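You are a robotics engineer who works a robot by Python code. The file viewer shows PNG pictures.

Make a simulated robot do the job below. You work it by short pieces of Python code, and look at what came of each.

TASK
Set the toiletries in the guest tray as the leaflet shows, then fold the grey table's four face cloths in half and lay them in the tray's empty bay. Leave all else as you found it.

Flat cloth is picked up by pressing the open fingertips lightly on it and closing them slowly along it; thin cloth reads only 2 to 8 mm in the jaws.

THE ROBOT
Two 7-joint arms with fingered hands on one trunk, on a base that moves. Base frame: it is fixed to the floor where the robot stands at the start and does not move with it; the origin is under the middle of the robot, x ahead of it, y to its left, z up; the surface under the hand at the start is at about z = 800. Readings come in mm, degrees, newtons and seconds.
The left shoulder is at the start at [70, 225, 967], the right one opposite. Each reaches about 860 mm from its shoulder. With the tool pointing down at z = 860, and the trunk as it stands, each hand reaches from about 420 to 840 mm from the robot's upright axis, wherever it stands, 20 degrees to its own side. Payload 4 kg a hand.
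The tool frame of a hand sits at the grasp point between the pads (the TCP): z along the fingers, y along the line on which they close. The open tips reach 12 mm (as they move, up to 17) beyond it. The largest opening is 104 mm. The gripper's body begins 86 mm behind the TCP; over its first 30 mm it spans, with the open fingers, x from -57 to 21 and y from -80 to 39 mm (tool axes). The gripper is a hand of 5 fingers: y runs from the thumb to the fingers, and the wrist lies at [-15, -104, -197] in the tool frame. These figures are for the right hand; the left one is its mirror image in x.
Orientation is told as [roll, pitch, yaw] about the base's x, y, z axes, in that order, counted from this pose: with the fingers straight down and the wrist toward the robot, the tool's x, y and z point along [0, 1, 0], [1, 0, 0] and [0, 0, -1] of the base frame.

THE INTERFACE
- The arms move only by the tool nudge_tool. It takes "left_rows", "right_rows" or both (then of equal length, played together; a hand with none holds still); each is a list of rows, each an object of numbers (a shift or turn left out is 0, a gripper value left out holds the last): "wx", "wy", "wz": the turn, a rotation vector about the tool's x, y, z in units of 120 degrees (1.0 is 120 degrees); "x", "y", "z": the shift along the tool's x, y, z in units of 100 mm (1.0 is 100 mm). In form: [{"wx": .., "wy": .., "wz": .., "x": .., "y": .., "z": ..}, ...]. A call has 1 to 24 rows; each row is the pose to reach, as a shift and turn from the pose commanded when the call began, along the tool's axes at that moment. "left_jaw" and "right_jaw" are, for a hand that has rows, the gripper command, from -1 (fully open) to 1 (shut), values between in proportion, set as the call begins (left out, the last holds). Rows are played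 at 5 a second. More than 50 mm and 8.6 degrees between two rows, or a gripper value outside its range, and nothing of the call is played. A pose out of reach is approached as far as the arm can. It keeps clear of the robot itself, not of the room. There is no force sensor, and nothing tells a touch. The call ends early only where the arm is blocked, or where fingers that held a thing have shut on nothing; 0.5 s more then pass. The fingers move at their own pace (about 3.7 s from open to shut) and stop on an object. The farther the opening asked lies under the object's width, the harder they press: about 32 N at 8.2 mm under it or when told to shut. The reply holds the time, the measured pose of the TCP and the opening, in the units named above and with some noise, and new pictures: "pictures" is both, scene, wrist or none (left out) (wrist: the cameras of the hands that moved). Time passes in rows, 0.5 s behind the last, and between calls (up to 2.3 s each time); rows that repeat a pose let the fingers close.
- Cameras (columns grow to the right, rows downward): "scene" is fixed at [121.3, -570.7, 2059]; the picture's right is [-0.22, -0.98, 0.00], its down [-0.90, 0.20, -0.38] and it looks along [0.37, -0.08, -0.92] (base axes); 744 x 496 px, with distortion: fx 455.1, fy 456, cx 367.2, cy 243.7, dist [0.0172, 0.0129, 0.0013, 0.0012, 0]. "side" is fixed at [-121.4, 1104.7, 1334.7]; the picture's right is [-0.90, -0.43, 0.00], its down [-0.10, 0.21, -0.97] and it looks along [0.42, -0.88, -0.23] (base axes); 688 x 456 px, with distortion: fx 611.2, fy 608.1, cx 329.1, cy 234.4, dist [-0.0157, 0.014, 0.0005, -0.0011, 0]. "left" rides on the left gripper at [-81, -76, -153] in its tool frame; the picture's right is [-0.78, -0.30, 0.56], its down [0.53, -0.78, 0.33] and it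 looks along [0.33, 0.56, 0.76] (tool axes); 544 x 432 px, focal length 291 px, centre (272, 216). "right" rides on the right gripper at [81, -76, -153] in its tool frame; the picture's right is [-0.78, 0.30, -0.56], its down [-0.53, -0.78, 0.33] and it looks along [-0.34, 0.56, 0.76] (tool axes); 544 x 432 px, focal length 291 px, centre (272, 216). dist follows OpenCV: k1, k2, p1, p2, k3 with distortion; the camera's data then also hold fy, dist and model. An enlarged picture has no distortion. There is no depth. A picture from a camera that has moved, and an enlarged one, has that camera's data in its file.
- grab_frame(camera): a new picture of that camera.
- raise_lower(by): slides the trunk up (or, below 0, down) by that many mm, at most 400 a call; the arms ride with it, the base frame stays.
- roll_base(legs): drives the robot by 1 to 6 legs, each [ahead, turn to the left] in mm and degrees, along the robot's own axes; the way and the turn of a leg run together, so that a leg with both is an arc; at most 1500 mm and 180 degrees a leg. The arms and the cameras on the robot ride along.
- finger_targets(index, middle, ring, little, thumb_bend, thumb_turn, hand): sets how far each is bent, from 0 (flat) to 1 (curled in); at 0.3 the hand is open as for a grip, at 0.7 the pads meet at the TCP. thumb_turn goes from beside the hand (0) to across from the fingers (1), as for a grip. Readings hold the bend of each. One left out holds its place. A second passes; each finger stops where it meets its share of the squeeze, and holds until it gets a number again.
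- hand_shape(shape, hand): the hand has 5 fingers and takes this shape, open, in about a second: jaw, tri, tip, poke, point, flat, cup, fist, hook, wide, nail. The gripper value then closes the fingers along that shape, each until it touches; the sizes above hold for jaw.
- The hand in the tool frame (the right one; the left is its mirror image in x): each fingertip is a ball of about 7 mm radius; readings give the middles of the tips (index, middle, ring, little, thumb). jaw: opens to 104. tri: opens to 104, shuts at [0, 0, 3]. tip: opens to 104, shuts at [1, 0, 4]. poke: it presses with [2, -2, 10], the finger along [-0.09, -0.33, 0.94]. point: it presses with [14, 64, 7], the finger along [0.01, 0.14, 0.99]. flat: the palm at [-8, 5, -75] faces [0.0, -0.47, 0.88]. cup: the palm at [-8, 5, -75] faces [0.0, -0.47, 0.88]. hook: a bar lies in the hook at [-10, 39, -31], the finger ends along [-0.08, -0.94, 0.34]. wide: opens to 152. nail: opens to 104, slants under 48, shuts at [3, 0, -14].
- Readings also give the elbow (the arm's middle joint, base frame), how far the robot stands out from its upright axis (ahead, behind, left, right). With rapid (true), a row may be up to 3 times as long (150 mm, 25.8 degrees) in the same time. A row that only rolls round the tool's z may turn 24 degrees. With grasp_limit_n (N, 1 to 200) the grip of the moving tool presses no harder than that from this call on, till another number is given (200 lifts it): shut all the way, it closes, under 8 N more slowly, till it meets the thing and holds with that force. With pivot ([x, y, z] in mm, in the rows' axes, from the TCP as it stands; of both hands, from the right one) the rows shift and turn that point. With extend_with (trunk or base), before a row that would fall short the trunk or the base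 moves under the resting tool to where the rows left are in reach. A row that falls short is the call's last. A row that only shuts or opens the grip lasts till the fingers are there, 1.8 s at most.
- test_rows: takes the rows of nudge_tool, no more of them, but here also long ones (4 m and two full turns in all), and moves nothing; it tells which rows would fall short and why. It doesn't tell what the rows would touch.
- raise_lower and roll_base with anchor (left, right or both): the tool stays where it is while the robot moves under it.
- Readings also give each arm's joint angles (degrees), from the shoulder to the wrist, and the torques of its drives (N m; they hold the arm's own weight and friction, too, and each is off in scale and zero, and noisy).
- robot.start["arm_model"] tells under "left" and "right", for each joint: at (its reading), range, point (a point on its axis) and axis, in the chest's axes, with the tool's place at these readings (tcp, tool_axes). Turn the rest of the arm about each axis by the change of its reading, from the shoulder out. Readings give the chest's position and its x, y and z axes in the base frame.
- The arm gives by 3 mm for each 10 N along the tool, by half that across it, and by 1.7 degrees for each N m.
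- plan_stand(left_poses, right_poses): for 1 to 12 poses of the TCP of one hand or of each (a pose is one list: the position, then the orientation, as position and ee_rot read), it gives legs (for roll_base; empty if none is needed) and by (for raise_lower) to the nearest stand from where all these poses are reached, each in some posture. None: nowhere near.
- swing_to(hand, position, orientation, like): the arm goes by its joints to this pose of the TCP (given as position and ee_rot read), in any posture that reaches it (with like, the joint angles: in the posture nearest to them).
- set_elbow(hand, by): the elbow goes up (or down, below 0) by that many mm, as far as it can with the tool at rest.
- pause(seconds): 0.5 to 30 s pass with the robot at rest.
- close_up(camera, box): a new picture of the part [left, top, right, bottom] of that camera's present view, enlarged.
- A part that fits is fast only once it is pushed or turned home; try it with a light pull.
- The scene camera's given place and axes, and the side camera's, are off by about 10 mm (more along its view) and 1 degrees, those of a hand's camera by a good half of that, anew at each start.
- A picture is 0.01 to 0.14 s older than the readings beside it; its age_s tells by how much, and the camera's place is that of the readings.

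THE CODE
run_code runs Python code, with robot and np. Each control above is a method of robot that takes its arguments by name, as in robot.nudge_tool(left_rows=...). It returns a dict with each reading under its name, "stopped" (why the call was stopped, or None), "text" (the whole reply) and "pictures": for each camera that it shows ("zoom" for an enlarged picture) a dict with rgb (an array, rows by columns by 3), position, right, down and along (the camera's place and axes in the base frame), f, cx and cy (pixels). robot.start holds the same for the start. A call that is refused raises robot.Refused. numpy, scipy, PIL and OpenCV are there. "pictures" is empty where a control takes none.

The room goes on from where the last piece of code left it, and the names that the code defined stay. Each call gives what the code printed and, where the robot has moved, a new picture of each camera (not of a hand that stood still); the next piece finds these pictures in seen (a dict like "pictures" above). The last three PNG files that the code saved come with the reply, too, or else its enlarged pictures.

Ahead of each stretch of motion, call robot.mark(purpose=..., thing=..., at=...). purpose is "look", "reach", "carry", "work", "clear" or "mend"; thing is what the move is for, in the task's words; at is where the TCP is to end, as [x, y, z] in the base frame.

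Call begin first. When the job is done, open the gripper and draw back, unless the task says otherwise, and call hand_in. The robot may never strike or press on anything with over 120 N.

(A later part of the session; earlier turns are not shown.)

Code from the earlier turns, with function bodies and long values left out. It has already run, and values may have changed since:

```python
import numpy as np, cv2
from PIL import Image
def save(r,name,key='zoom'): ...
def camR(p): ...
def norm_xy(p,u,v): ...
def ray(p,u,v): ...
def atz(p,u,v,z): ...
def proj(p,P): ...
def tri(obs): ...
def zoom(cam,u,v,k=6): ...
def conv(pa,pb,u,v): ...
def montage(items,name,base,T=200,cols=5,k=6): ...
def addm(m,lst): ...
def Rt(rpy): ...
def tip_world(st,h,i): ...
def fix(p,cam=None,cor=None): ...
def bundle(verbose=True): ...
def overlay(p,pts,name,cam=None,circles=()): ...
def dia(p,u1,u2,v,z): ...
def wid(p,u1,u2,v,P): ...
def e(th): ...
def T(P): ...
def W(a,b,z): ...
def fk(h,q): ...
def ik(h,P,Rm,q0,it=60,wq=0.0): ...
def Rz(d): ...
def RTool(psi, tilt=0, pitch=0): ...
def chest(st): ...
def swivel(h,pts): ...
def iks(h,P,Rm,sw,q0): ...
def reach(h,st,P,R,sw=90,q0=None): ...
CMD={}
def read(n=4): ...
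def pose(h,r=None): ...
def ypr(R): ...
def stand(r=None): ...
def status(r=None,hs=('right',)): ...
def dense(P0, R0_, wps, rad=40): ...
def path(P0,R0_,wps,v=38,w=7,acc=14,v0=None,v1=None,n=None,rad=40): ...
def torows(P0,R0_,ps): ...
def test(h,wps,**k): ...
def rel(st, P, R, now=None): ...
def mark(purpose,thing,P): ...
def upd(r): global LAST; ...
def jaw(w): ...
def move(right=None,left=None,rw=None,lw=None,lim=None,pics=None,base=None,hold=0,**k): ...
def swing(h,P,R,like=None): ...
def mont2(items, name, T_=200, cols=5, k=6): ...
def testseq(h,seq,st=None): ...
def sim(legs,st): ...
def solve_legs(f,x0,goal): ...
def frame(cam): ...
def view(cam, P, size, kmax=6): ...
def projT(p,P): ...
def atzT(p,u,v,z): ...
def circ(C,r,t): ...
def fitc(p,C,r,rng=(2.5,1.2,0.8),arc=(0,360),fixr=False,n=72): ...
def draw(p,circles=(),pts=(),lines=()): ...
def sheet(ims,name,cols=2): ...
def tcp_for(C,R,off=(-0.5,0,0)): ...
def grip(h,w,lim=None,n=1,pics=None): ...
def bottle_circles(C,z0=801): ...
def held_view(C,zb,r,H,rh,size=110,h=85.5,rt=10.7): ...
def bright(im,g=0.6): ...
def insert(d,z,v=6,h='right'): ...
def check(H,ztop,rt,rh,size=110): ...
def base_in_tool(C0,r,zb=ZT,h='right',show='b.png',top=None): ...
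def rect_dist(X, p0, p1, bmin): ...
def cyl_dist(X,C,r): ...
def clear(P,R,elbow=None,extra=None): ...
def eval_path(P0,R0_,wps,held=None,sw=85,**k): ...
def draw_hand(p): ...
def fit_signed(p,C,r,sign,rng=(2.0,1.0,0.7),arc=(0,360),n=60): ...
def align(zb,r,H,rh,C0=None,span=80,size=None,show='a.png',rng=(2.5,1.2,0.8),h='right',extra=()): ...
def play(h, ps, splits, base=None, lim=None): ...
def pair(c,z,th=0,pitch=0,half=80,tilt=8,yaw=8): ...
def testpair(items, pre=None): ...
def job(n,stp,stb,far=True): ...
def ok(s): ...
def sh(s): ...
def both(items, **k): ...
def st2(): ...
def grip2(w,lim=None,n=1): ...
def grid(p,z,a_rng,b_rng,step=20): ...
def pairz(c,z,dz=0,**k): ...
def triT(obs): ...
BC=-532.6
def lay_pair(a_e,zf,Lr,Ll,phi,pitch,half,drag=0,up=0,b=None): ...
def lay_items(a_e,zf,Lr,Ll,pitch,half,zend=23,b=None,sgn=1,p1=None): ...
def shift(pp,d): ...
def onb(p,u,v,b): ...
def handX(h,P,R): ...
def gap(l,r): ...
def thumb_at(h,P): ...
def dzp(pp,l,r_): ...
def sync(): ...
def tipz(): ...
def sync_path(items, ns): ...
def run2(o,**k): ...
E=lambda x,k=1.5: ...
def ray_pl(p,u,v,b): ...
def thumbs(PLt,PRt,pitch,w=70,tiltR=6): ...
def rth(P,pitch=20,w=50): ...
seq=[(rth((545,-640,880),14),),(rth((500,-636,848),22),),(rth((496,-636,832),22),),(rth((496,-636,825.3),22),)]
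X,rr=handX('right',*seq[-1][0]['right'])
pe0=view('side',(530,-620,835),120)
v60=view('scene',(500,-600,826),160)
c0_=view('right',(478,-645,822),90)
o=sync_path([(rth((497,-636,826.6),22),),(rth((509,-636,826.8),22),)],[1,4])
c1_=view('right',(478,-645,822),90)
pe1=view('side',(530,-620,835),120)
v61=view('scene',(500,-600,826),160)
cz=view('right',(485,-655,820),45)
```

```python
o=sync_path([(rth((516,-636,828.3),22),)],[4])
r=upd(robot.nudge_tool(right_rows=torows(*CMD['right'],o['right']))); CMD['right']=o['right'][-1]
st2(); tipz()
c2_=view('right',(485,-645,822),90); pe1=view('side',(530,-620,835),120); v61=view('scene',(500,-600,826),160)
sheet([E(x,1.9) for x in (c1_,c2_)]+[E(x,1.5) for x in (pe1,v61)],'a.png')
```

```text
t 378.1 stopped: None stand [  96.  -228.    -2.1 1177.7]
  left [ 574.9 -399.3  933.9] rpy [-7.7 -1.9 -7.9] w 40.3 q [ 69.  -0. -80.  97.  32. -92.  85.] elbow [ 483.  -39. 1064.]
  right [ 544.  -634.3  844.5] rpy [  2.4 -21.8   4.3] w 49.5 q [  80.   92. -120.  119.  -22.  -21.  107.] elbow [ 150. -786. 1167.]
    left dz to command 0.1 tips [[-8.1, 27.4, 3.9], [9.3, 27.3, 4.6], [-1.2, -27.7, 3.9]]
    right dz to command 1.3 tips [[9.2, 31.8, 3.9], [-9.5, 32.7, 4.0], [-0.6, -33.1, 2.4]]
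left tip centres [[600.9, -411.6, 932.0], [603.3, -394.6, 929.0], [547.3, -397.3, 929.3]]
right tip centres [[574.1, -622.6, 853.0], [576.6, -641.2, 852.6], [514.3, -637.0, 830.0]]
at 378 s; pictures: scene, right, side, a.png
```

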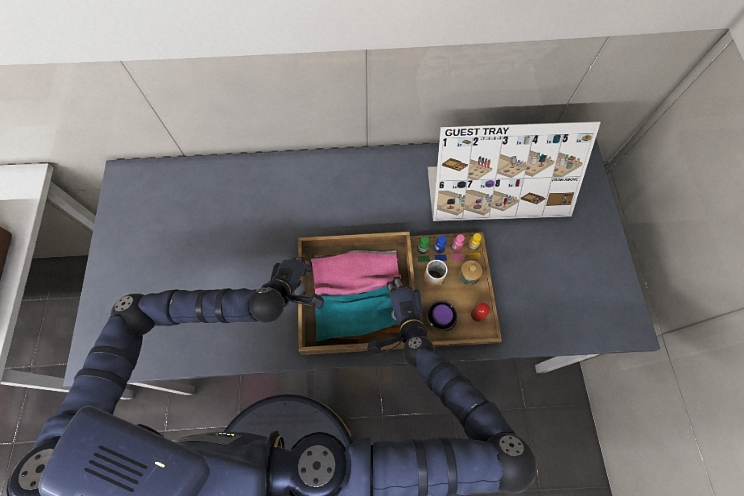

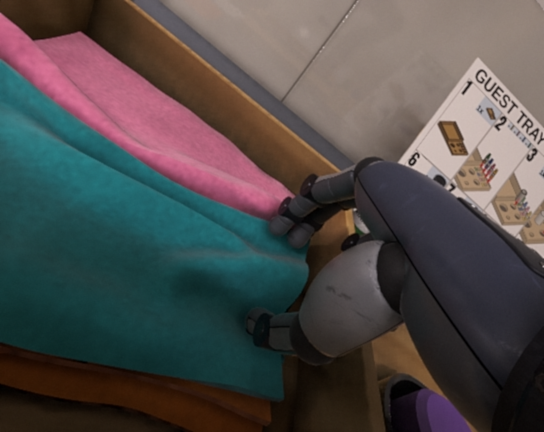

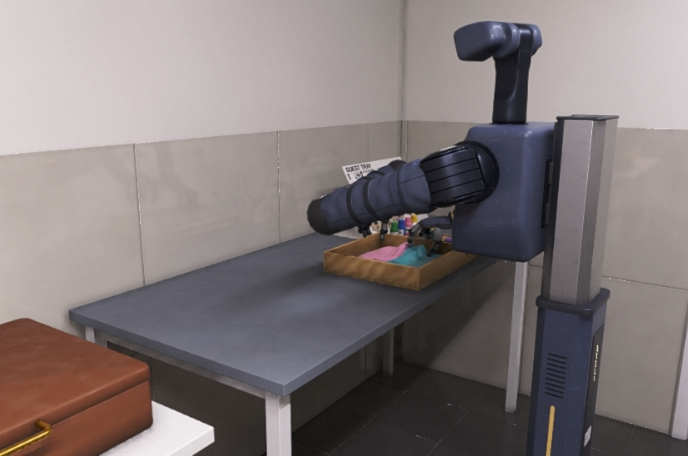

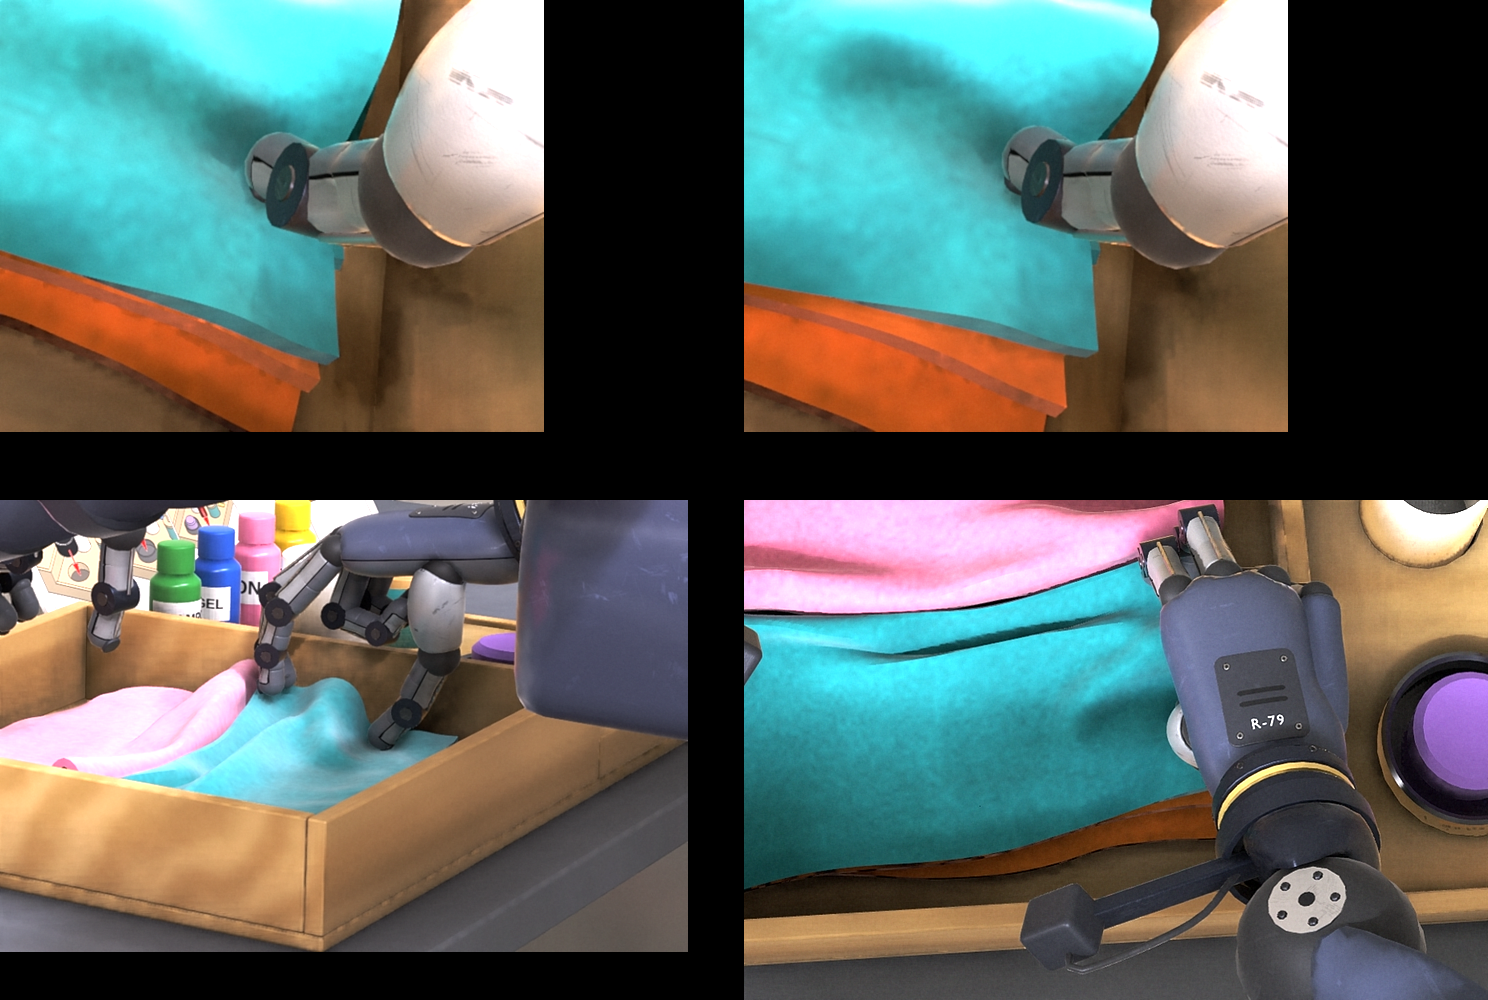

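```python
def corners(p,**pts): print({k:np.round(atzT(p,*v,dict(top=825,bot=820,otop=815,obot=811)[k]),1).tolist() for k,v in pts.items()})
corners(c2_,top=(354,348),bot=(357,255),otop=(323,405))
o=sync_path([(rth((509,-636,826.3),22),),(rth((500,-636,825.6),22),)],[2,3])
r=upd(robot.nudge_tool(right_rows=torows(*CMD['right'],o['right']))); CMD['right']=o['right'][-1]
st2(); tipz()
c3_=view('right',(478,-645,822),90); pe1=view('side',(530,-620,835),120); v61=view('scene',(500,-600,826),160)
sheet([E(x,1.9) for x in (c2_,c3_)]+[E(x,1.5) for x in (pe1,v61)],'a.png')
```

```text
{'top': [487.6, -664.0, 825.0], 'bot': [511.2, -665.4, 820.0], 'otop': [479.2, -664.6, 815.0]}
t 379.6 stopped: None stand [  96.5 -227.8   -2.1 1177.7]
  left [ 575.2 -399.2  933.7] rpy [-7.7 -1.9 -7.9] w 40.3 q [ 69.  -0. -80.  97.  32. -92.  85.] elbow [ 483.  -38. 1064.]
  right [ 529.3 -634.6  841.7] rpy [  2.3 -22.    4.3] w 48.1 q [  79.   94. -120.  120.  -27.  -21.  110.] elbow [ 139. -785. 1169.]
    left dz to command -0.1 tips [[-8.1, 27.4, 3.9], [9.3, 27.3, 4.6], [-1.2, -27.7, 3.9]]
    right dz to command 1.2 tips [[9.2, 31.8, 3.9], [-9.5, 32.7, 4.0], [0.1, -29.9, 2.4]]
left tip centres [[601.3, -411.4, 931.8], [603.6, -394.4, 928.8], [547.7, -397.1, 929.1]]
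right tip centres [[559.3, -623.0, 850.3], [561.9, -641.5, 849.9], [502.5, -636.5, 828.3]]
at 380 s; pictures: scene, right, side, a.png
```

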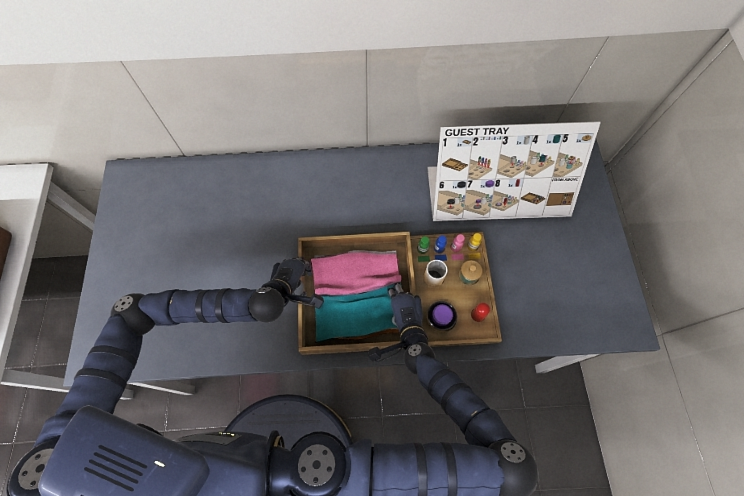

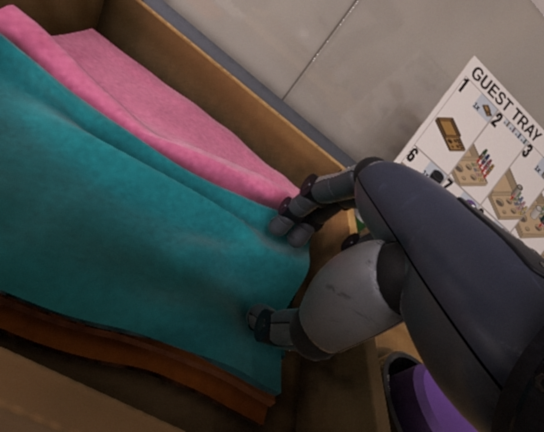

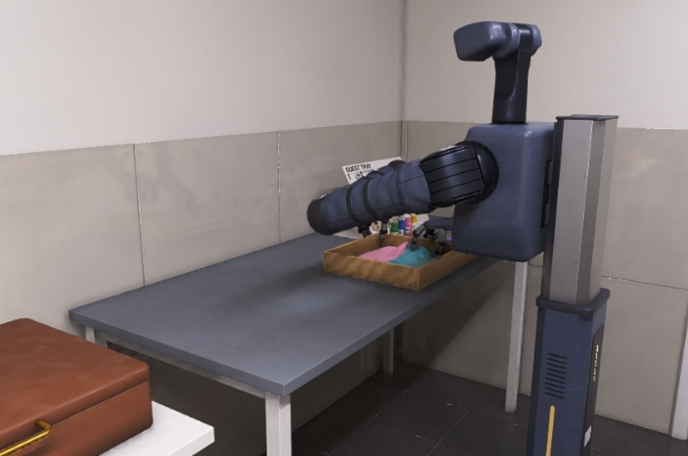

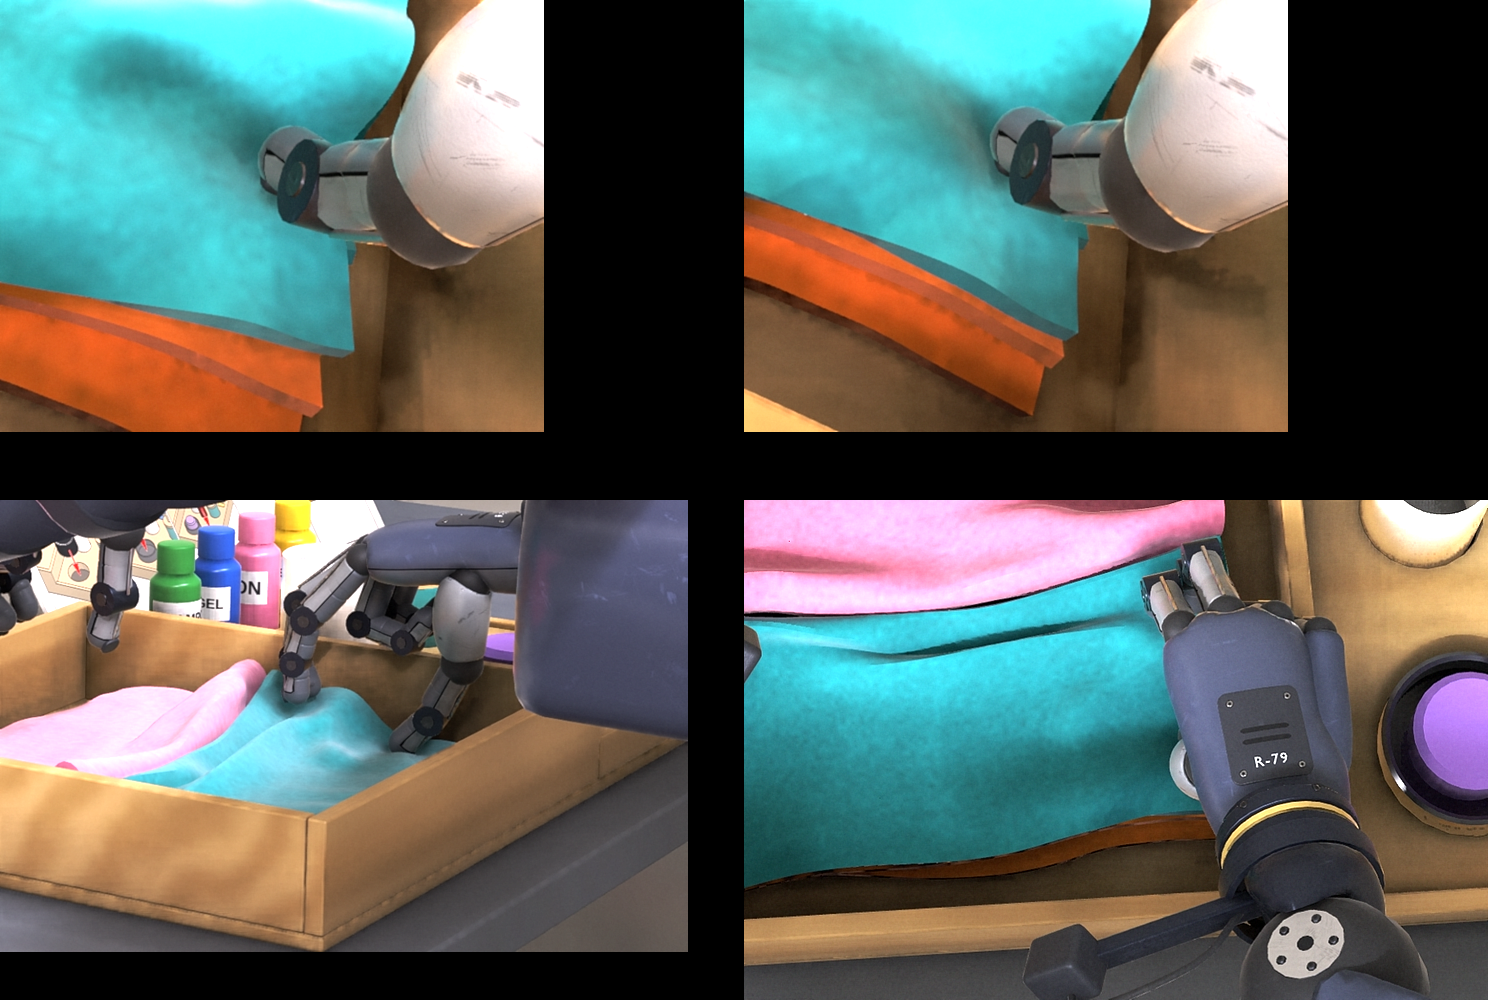

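```python
corners(c3_,top=(335,328),bot=(345,237),otop=(320,353),obot=(292,408))
o=sync_path([(rth((485,-636,825.0),22),)],[5])
r=upd(robot.nudge_tool(right_rows=torows(*CMD['right'],o['right']))); CMD['right']=o['right'][-1]
st2(); tipz()
c4_=view('right',(465,-645,822),90); pe1=view('side',(530,-620,835),120); v61=view('scene',(500,-600,826),160)
sheet([E(x,1.9) for x in (c3_,c4_)]+[E(x,1.5) for x in (pe1,v61)],'a.png')
```

```text
{'top': [473.7, -660.3, 825.0], 'bot': [497.4, -663.6, 820.0], 'otop': [473.1, -664.0, 815.0], 'obot': [462.7, -661.6, 811.0]}
t 381.1 stopped: None stand [  96.3 -228.    -2.1 1177.7]
  left [ 575.2 -399.3  933.7] rpy [-7.7 -1.9 -7.9] w 40.3 q [ 69.  -0. -80.  97.  32. -92.  85.] elbow [ 483.  -39. 1064.]
  right [ 513.7 -634.1  841.1] rpy [  2.3 -21.9   4.4] w 52.6 q [  79.   96. -121.  122.  -29.  -21.  111.] elbow [ 125. -784. 1171.]
    left dz to command -0.1 tips [[-8.1, 27.4, 3.9], [9.3, 27.3, 4.6], [-1.2, -27.7, 3.9]]
    right dz to command 1.2 tips [[9.2, 31.8, 3.9], [-9.5, 32.7, 4.0], [0.3, -36.5, 2.8]]
left tip centres [[601.2, -411.5, 931.8], [603.6, -394.5, 928.8], [547.6, -397.2, 929.1]]
right tip centres [[543.7, -622.4, 849.7], [546.3, -640.9, 849.2], [480.9, -636.1, 824.9]]
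at 381 s; pictures: scene, right, side, a.png
```

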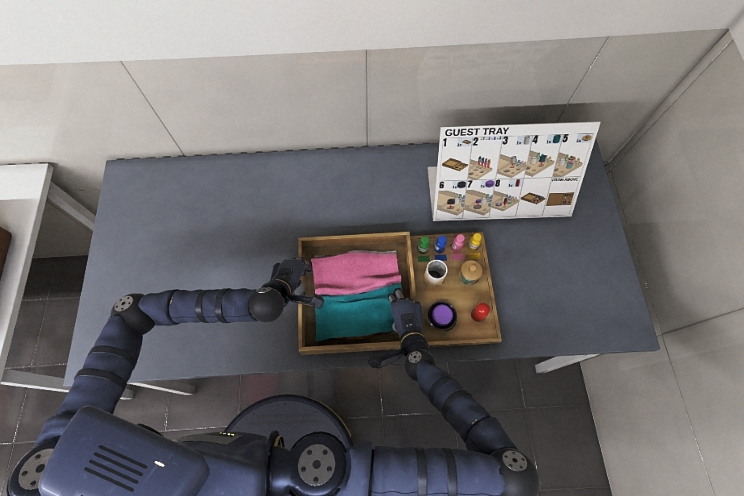

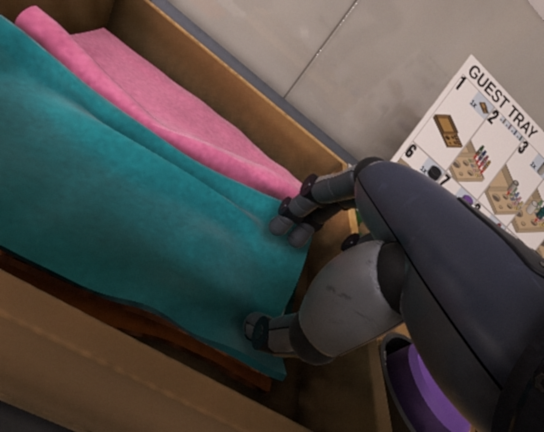

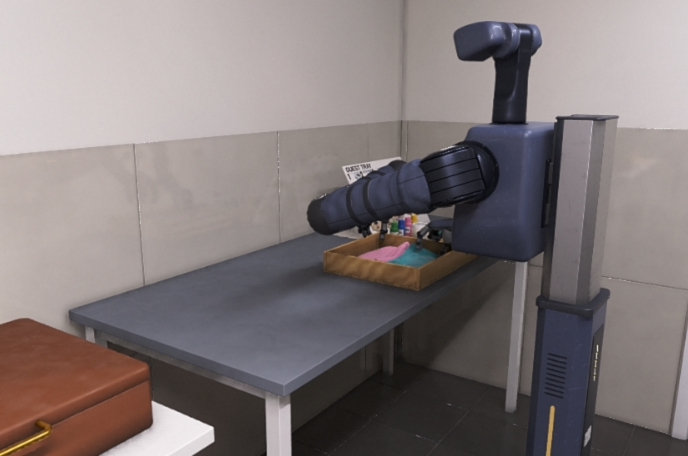

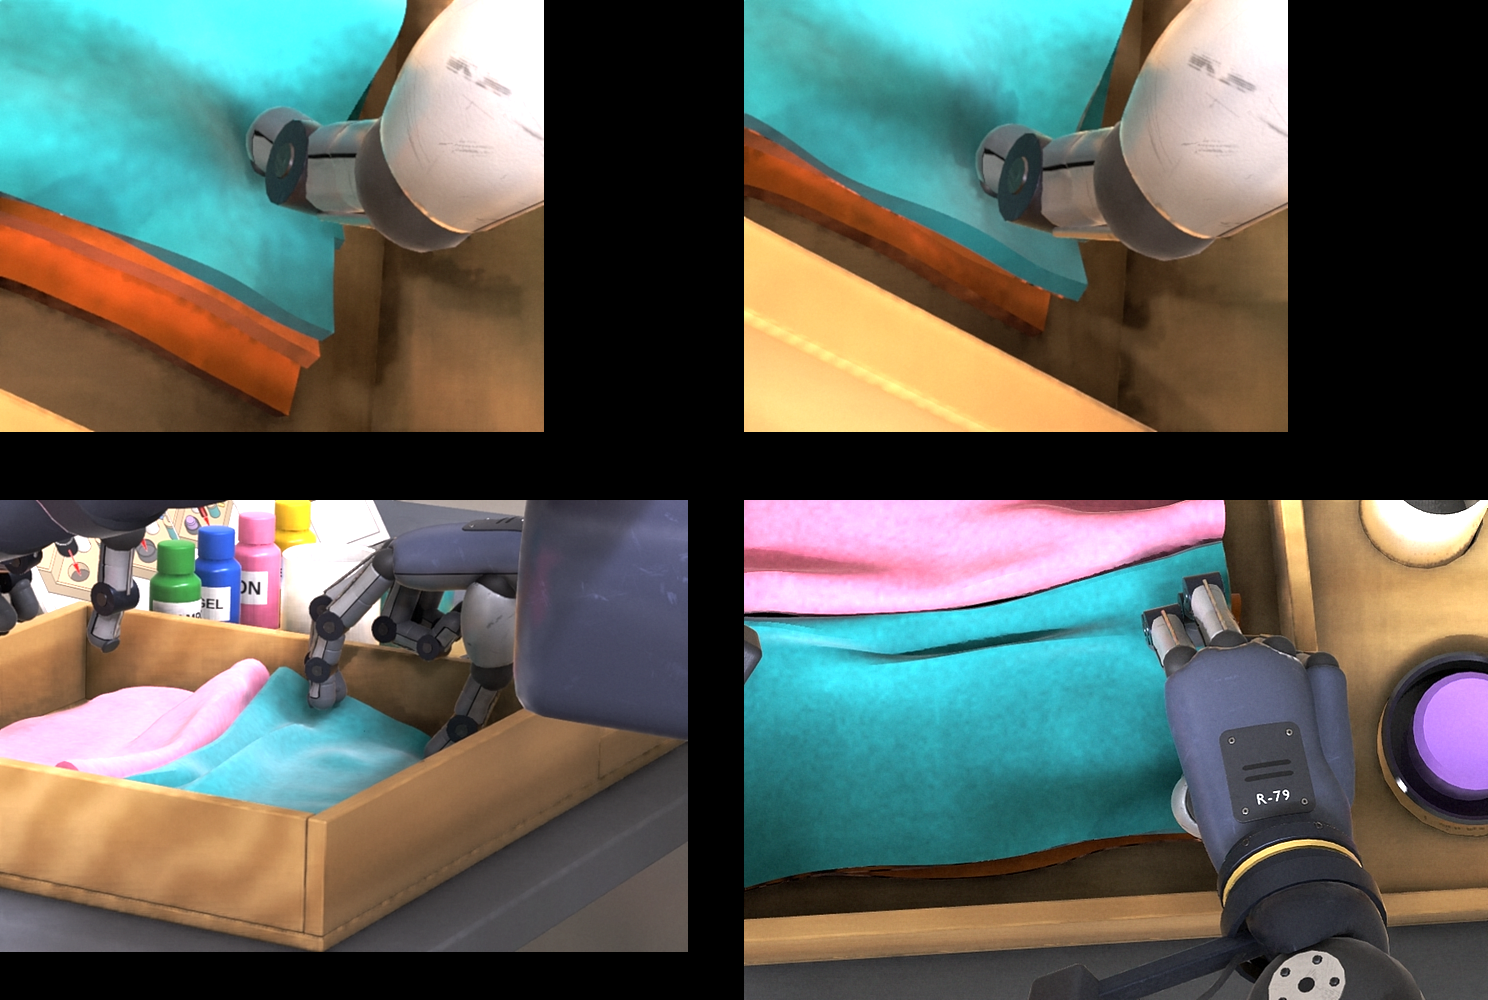

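```python
corners(c4_,top=(342,287),obot=(302,320))
CMD['right']=(pose('right')[0]+[0,0,-1.2],CMD['right'][1])
seq=[(rth((484,-636,836),21,50),),(rth((469,-637,838),19,80),)]
o=sync_path(seq,[2,5])
r=upd(robot.nudge_tool(right_rows=torows(*CMD['right'],o['right'][:2]))); CMD['right']=o['right'][1]
r=upd(robot.nudge_tool(right_rows=torows(*CMD['right'],o['right'][2:]),right_jaw=jaw(80))); CMD['right']=o['right'][-1]
st2(); tipz()
c5_=view('right',(475,-645,822),100); pe1=view('side',(510,-620,835),120)
sheet([E(c5_,1.9),E(pe1,1.5)],'a.png')
```

```text
{'top': [466.4, -661.2, 825.0], 'obot': [464.0, -661.3, 811.0]}
t 383.5 stopped: None stand [  96.4 -228.3   -2.1 1177.7]
  left [ 575.2 -399.5  933.6] rpy [-7.7 -1.9 -7.9] w 40.3 q [ 69.  -0. -80.  97.  32. -92.  85.] elbow [ 483.  -39. 1064.]
  right [ 512.8 -634.1  856.5] rpy [  2.8 -19.    4.5] w 79.2 q [  73.   98. -111.  124.  -10.  -19.   94.] elbow [ 118. -783. 1179.]
    left dz to command -0.2 tips [[-8.1, 27.4, 3.9], [9.3, 27.3, 4.6], [-1.2, -27.7, 3.9]]
    right dz to command 0.2 tips [[9.3, 47.1, 3.6], [-7.4, 46.5, 4.6], [0.2, -47.9, 3.5]]
left tip centres [[601.2, -411.7, 931.7], [603.6, -394.7, 928.7], [547.7, -397.4, 929.0]]
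right tip centres [[557.5, -621.1, 868.9], [558.8, -637.7, 867.0], [468.7, -637.2, 837.6]]
at 384 s; pictures: scene, right, side, a.png
```

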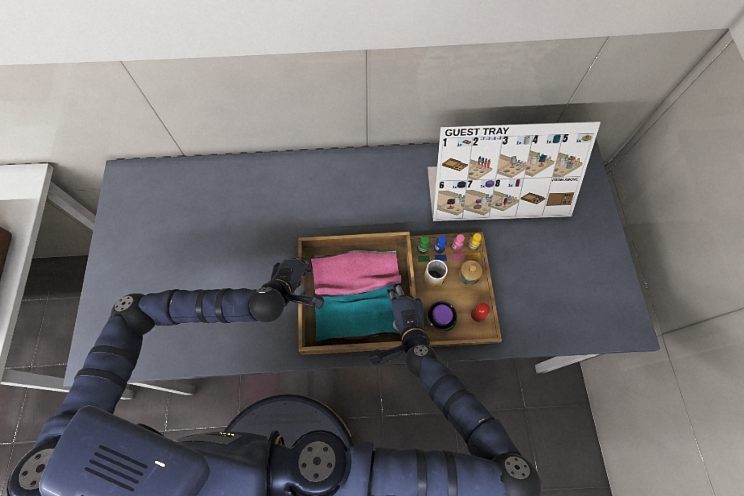

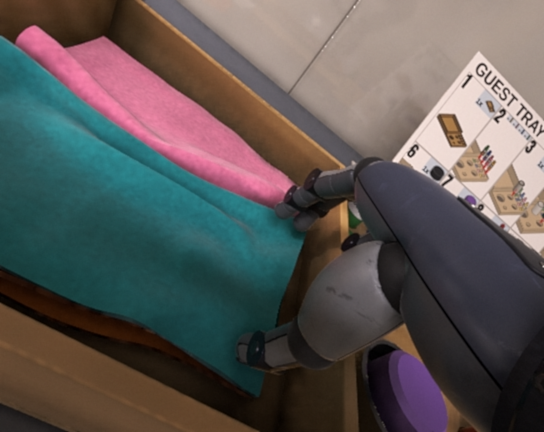

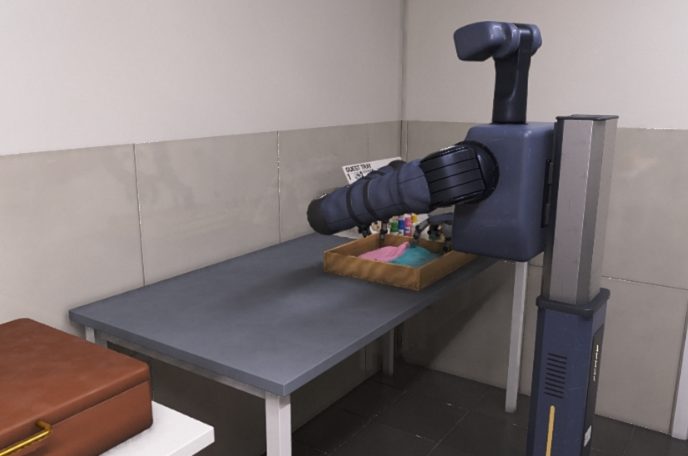

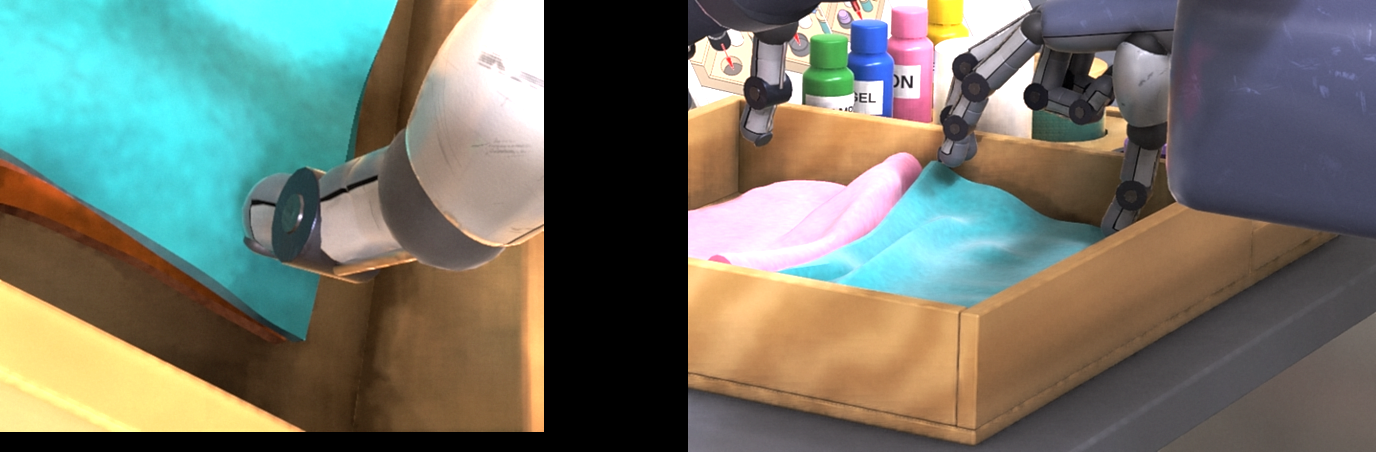

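```python
print(atzT(c5_,306,337,820),atzT(c5_,200,280,820),atzT(c5_,130,228,820))
a0=float(atzT(c5_,200,280,820)[0])-3.2+9; print(a0)
a0=min(max(a0,466),473)
seq=[(rth((a0,-637,829),19,80),),(rth((a0,-637,823.8),19,80),),(rth((a0+9,-637,824),19,80),),(rth((a0+19,-637,825.2),19,80),)]
o=sync_path(seq,[2,2,3,3])
r=upd(robot.nudge_tool(right_rows=torows(*CMD['right'],o['right']))); CMD['right']=o['right'][-1]
st2(); tipz()
c6_=view('right',(480,-645,822),100); pe1=view('side',(510,-620,835),120); v61=view('scene',(500,-600,826),160)
sheet([E(x,1.9) for x in (c5_,c6_)]+[E(x,1.5) for x in (pe1,v61)],'a.png')
```

```text
[ 459.8 -660.4  820. ] [ 459.9 -632.3  820. ] [ 462.6 -613.7  820. ]
465.7238610274367
t 386.0 stopped: None stand [  96.2 -228.1   -2.1 1177.7]
  left [ 575.  -399.4  933.7] rpy [-7.7 -1.9 -7.9] w 40.3 q [ 69.  -0. -80.  97.  32. -92.  85.] elbow [ 483.  -39. 1064.]
  right [ 528.3 -634.7  843.6] rpy [  2.9 -18.9   4.4] w 78.7 q [  74.   94. -113.  120.  -12.  -19.   97.] elbow [ 139. -786. 1172.]
    left dz to command -0.1 tips [[-8.1, 27.4, 3.9], [9.3, 27.3, 4.6], [-1.2, -27.7, 3.9]]
    right dz to command 0.1 tips [[9.3, 47.1, 3.6], [-7.4, 46.5, 4.6], [-0.2, -46.1, 3.5]]
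left tip centres [[601.0, -411.6, 931.8], [603.4, -394.6, 928.8], [547.4, -397.3, 929.1]]
right tip centres [[573.0, -621.7, 855.9], [574.3, -638.3, 854.0], [485.9, -638.0, 825.4]]
at 386 s; pictures: scene, right, side, a.png
```

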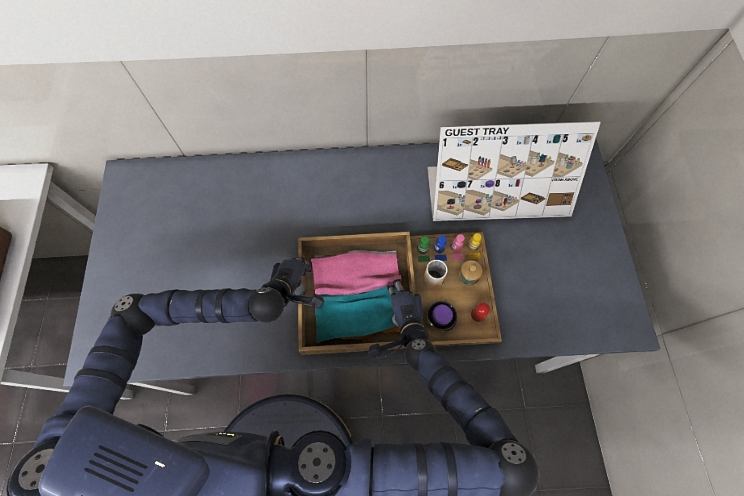

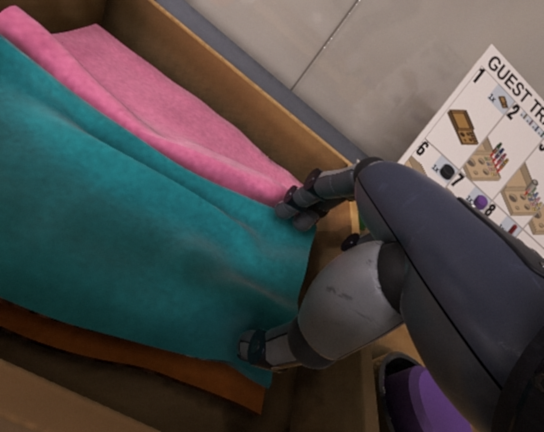

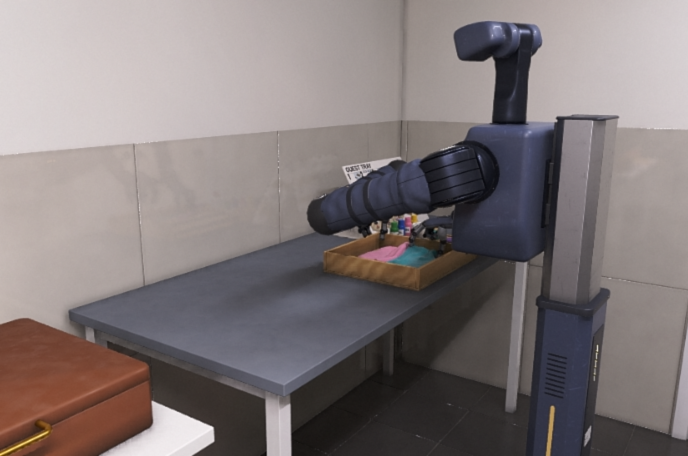

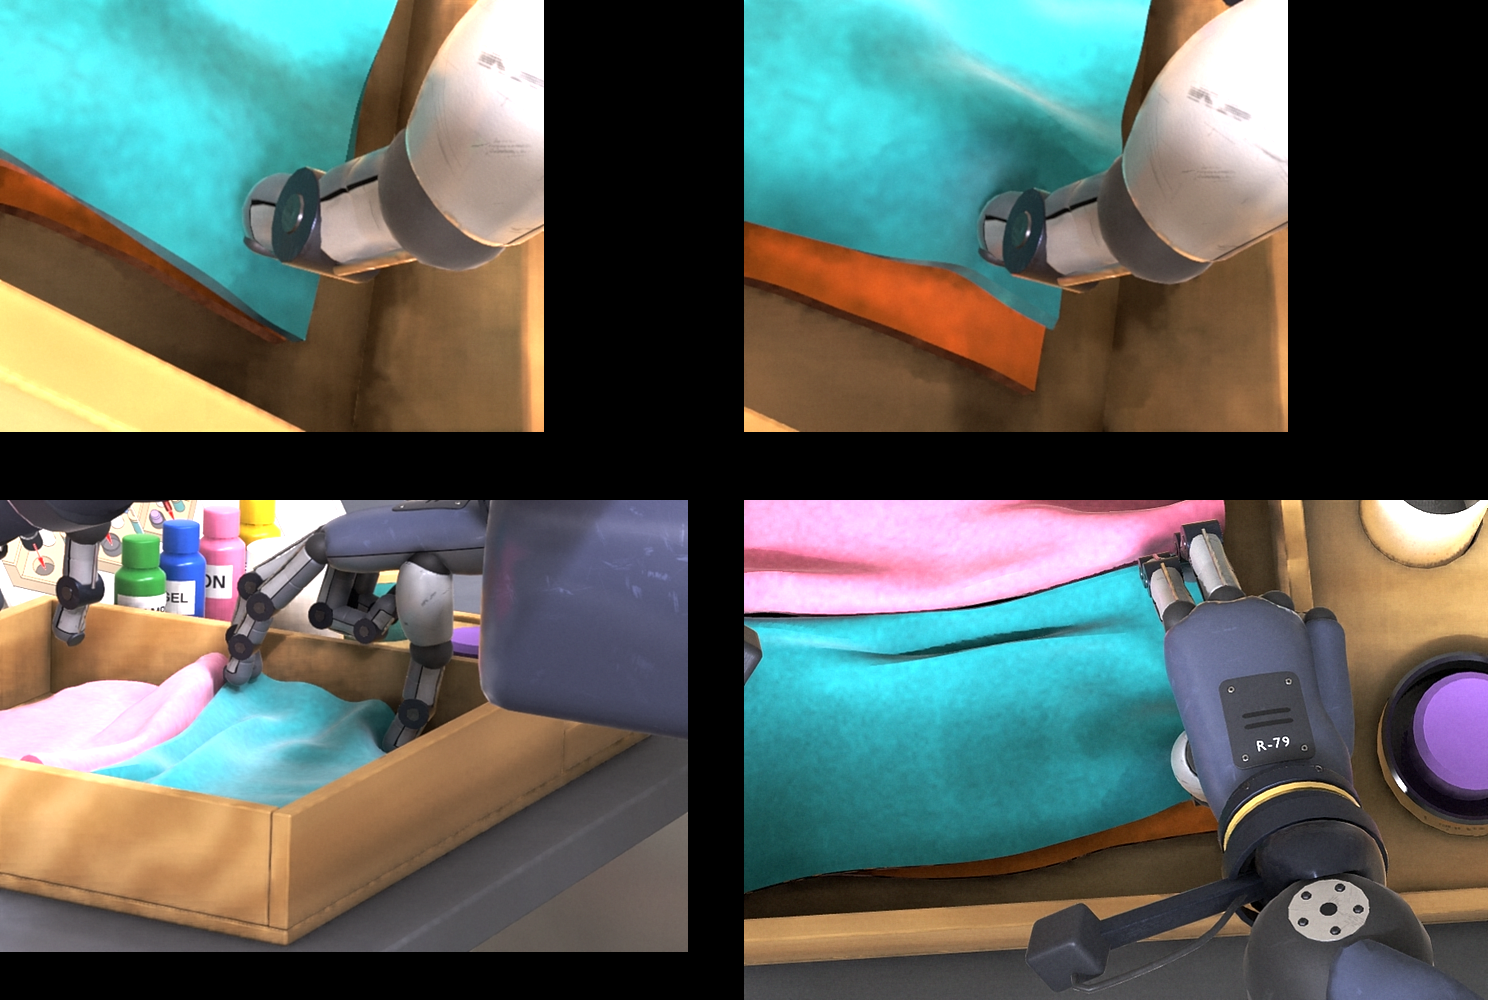

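```python
corners(c6_,top=(314,322),otop=(290,385))
mark('clear','teal face cloth',(560,-690,960))
Rp_=CMD['right'][0]
r=move(right=[(Rp_+[2,0,45],CMD['right'][1],25),(np.array([585,-660,945.]),RTool(6,6,2))],base=dict(CMD),v=26,acc=10,v0=5)
st2()
pe=view('side',(570,BC,840),230); ps=view('scene',(575,BC,826),340)
sheet([E(x,1.3) for x in (pe,ps,frame('left'),frame('right'))],'a.png')
```

```text
{'top': [474.3, -656.4, 825.0], 'otop': [464.5, -659.2, 815.0]}
t 388.1 stopped: None stand [  96.5 -228.3   -2.1 1177.7]
  left [ 575.2 -399.5  933.6] rpy [-7.7 -1.9 -7.9] w 40.3 q [ 69.  -0. -80.  97.  32. -92.  85.] elbow [ 483.  -39. 1064.]
  right [ 584.8 -660.1  945.5] rpy [ 6.  -1.6  6.2] w 81.9 q [ 68.  87. -75. 108.  83. -45.  16.] elbow [ 180. -785. 1170.]
    left dz to command -0.2 tips [[-8.1, 27.4, 3.9], [9.3, 27.3, 4.6], [-1.2, -27.7, 3.9]]
    right dz to command 0.5 tips [[9.3, 47.1, 3.6], [-8.5, 46.7, 3.7], [0.1, -48.1, 3.1]]
at 388 s; pictures: scene, right, side, a.png
```

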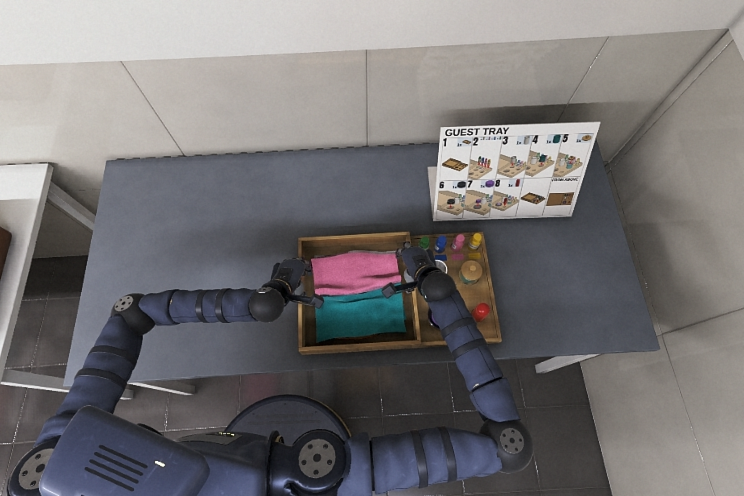

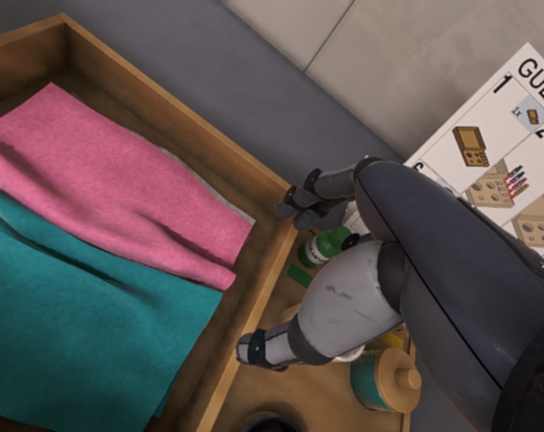

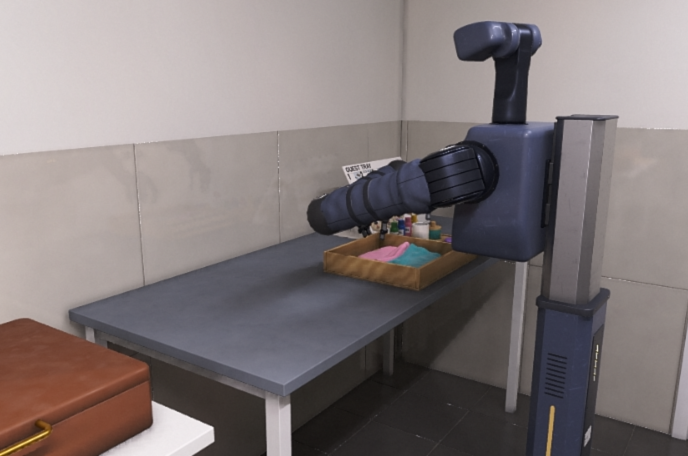

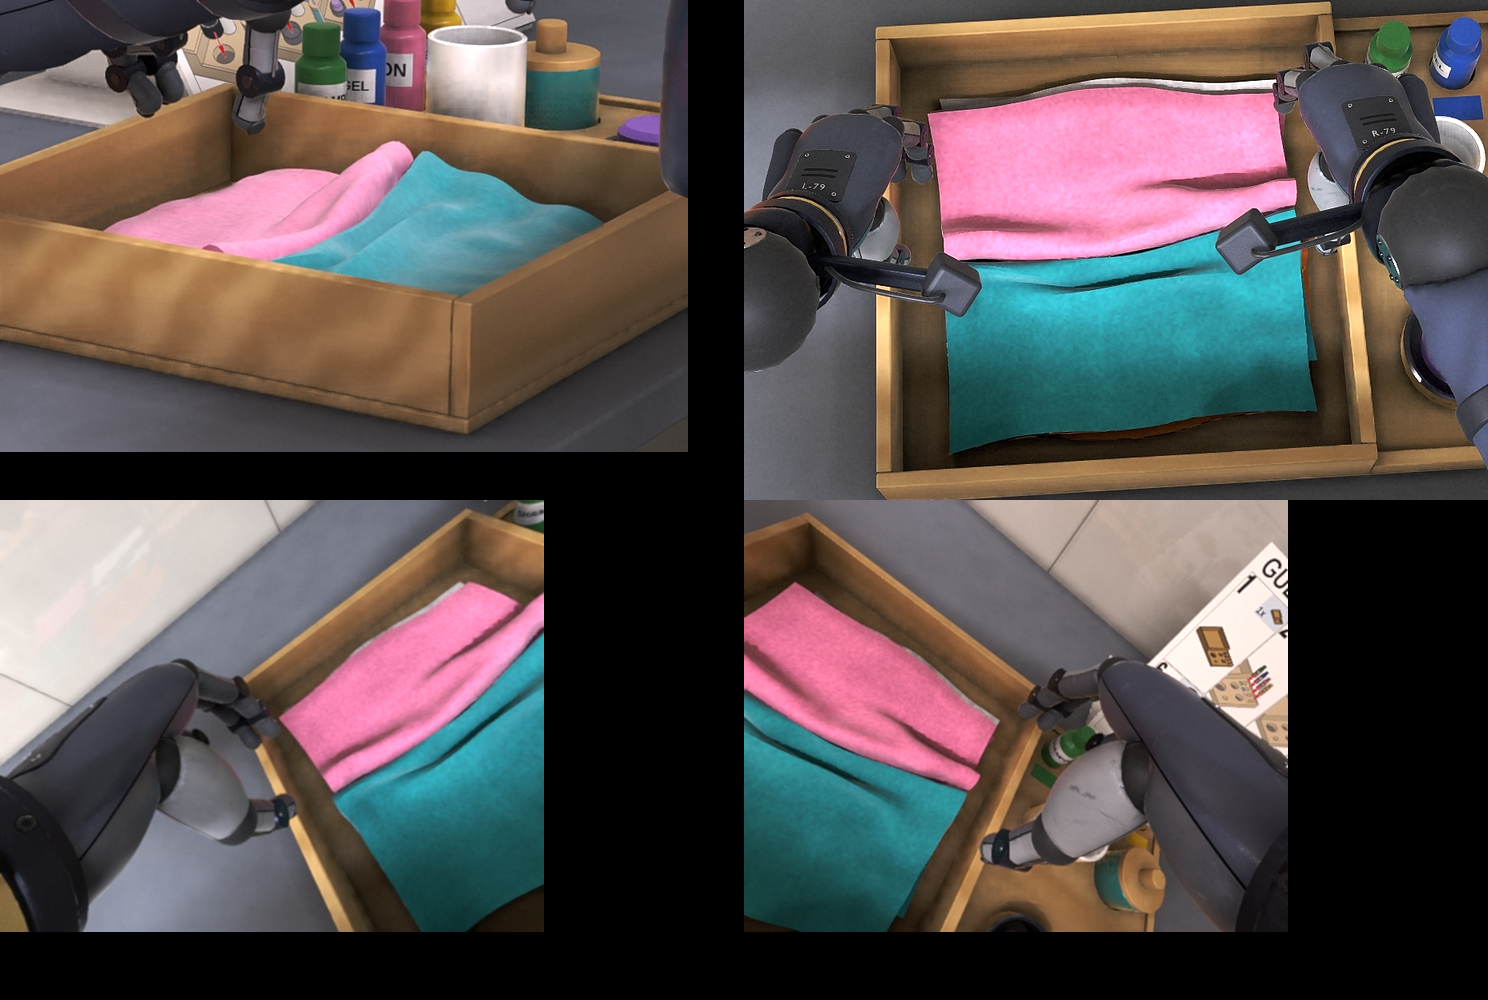

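```python
print('top NR',atzT(ps,572,411,819),'bot NR',atzT(ps,573,360,824.5),'edge',atzT(ps,530,409,819),atzT(ps,470,419,819),'top NL',atzT(ps,206,453,819))
CMD['right']=pose('right')
pp_=28
seq=[(rth((505,-640,885),16,80),),(rth((468,-634,848),pp_,80),),(rth((466,-634,830),pp_,80),),(rth((466,-634,823.8),pp_,80),),(rth((478,-634,824.2),pp_,80),),(rth((493,-634,827),pp_,80),)]
testseq('right',[x[0]['right'] for x in seq]+[rth((515,-634,831),pp_,80)['right']])
print([round(gap(x[0]['left'],x[0]['right'])) for x in seq])
mark('mend','teal face cloth',rth((510,-634,830),pp_,80)['right'][0])
o=sync_path(seq,[4,4,2,2,3,4])
r=upd(robot.nudge_tool(right_rows=torows(*CMD['right'],o['right']))); CMD['right']=o['right'][-1]
st2(); tipz()
c7_=view('right',(490,-645,822),110); pe1=view('side',(540,-620,835),120); v61=view('scene',(520,-600,826),170)
sheet([E(frame('right'),1.6),E(c7_,1.9)]+[E(x,1.5) for x in (pe1,v61)],'a.png')
```

```text
top NR [ 458.3 -660.7  819. ] bot NR [ 491.4 -664.   824.5] edge [ 461.3 -632.8  819. ] [ 457.1 -592.3  819. ] top NL [ 445.1 -415.9  819. ]
every row is in reach
[106, 168, 180, 184, 178, 168]
t 392.3 stopped: None stand [  96.5 -228.3   -2.1 1177.6]
  left [ 575.3 -399.4  933.7] rpy [-7.7 -1.9 -7.9] w 40.3 q [ 69.  -0. -80.  97.  32. -92.  85.] elbow [ 483.  -38. 1064.]
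  right [ 534.6 -631.5  851.4] rpy [  1.8 -28.2   4.2] w 77.2 q [  78.   94. -121.  121.  -45.  -27.  126.] elbow [ 140. -786. 1169.]
    left dz to command -0.1 tips [[-8.1, 27.4, 3.9], [9.3, 27.3, 4.6], [-1.2, -27.7, 3.9]]
    right dz to command -0.5 tips [[9.3, 47.1, 3.6], [-8.5, 46.7, 3.7], [0.7, -44.7, 2.7]]
left tip centres [[601.3, -411.6, 931.8], [603.7, -394.6, 928.8], [547.7, -397.3, 929.1]]
right tip centres [[576.9, -619.0, 870.7], [578.2, -636.7, 870.0], [496.6, -633.5, 827.9]]
at 392 s; pictures: scene, right, side, a.png
```

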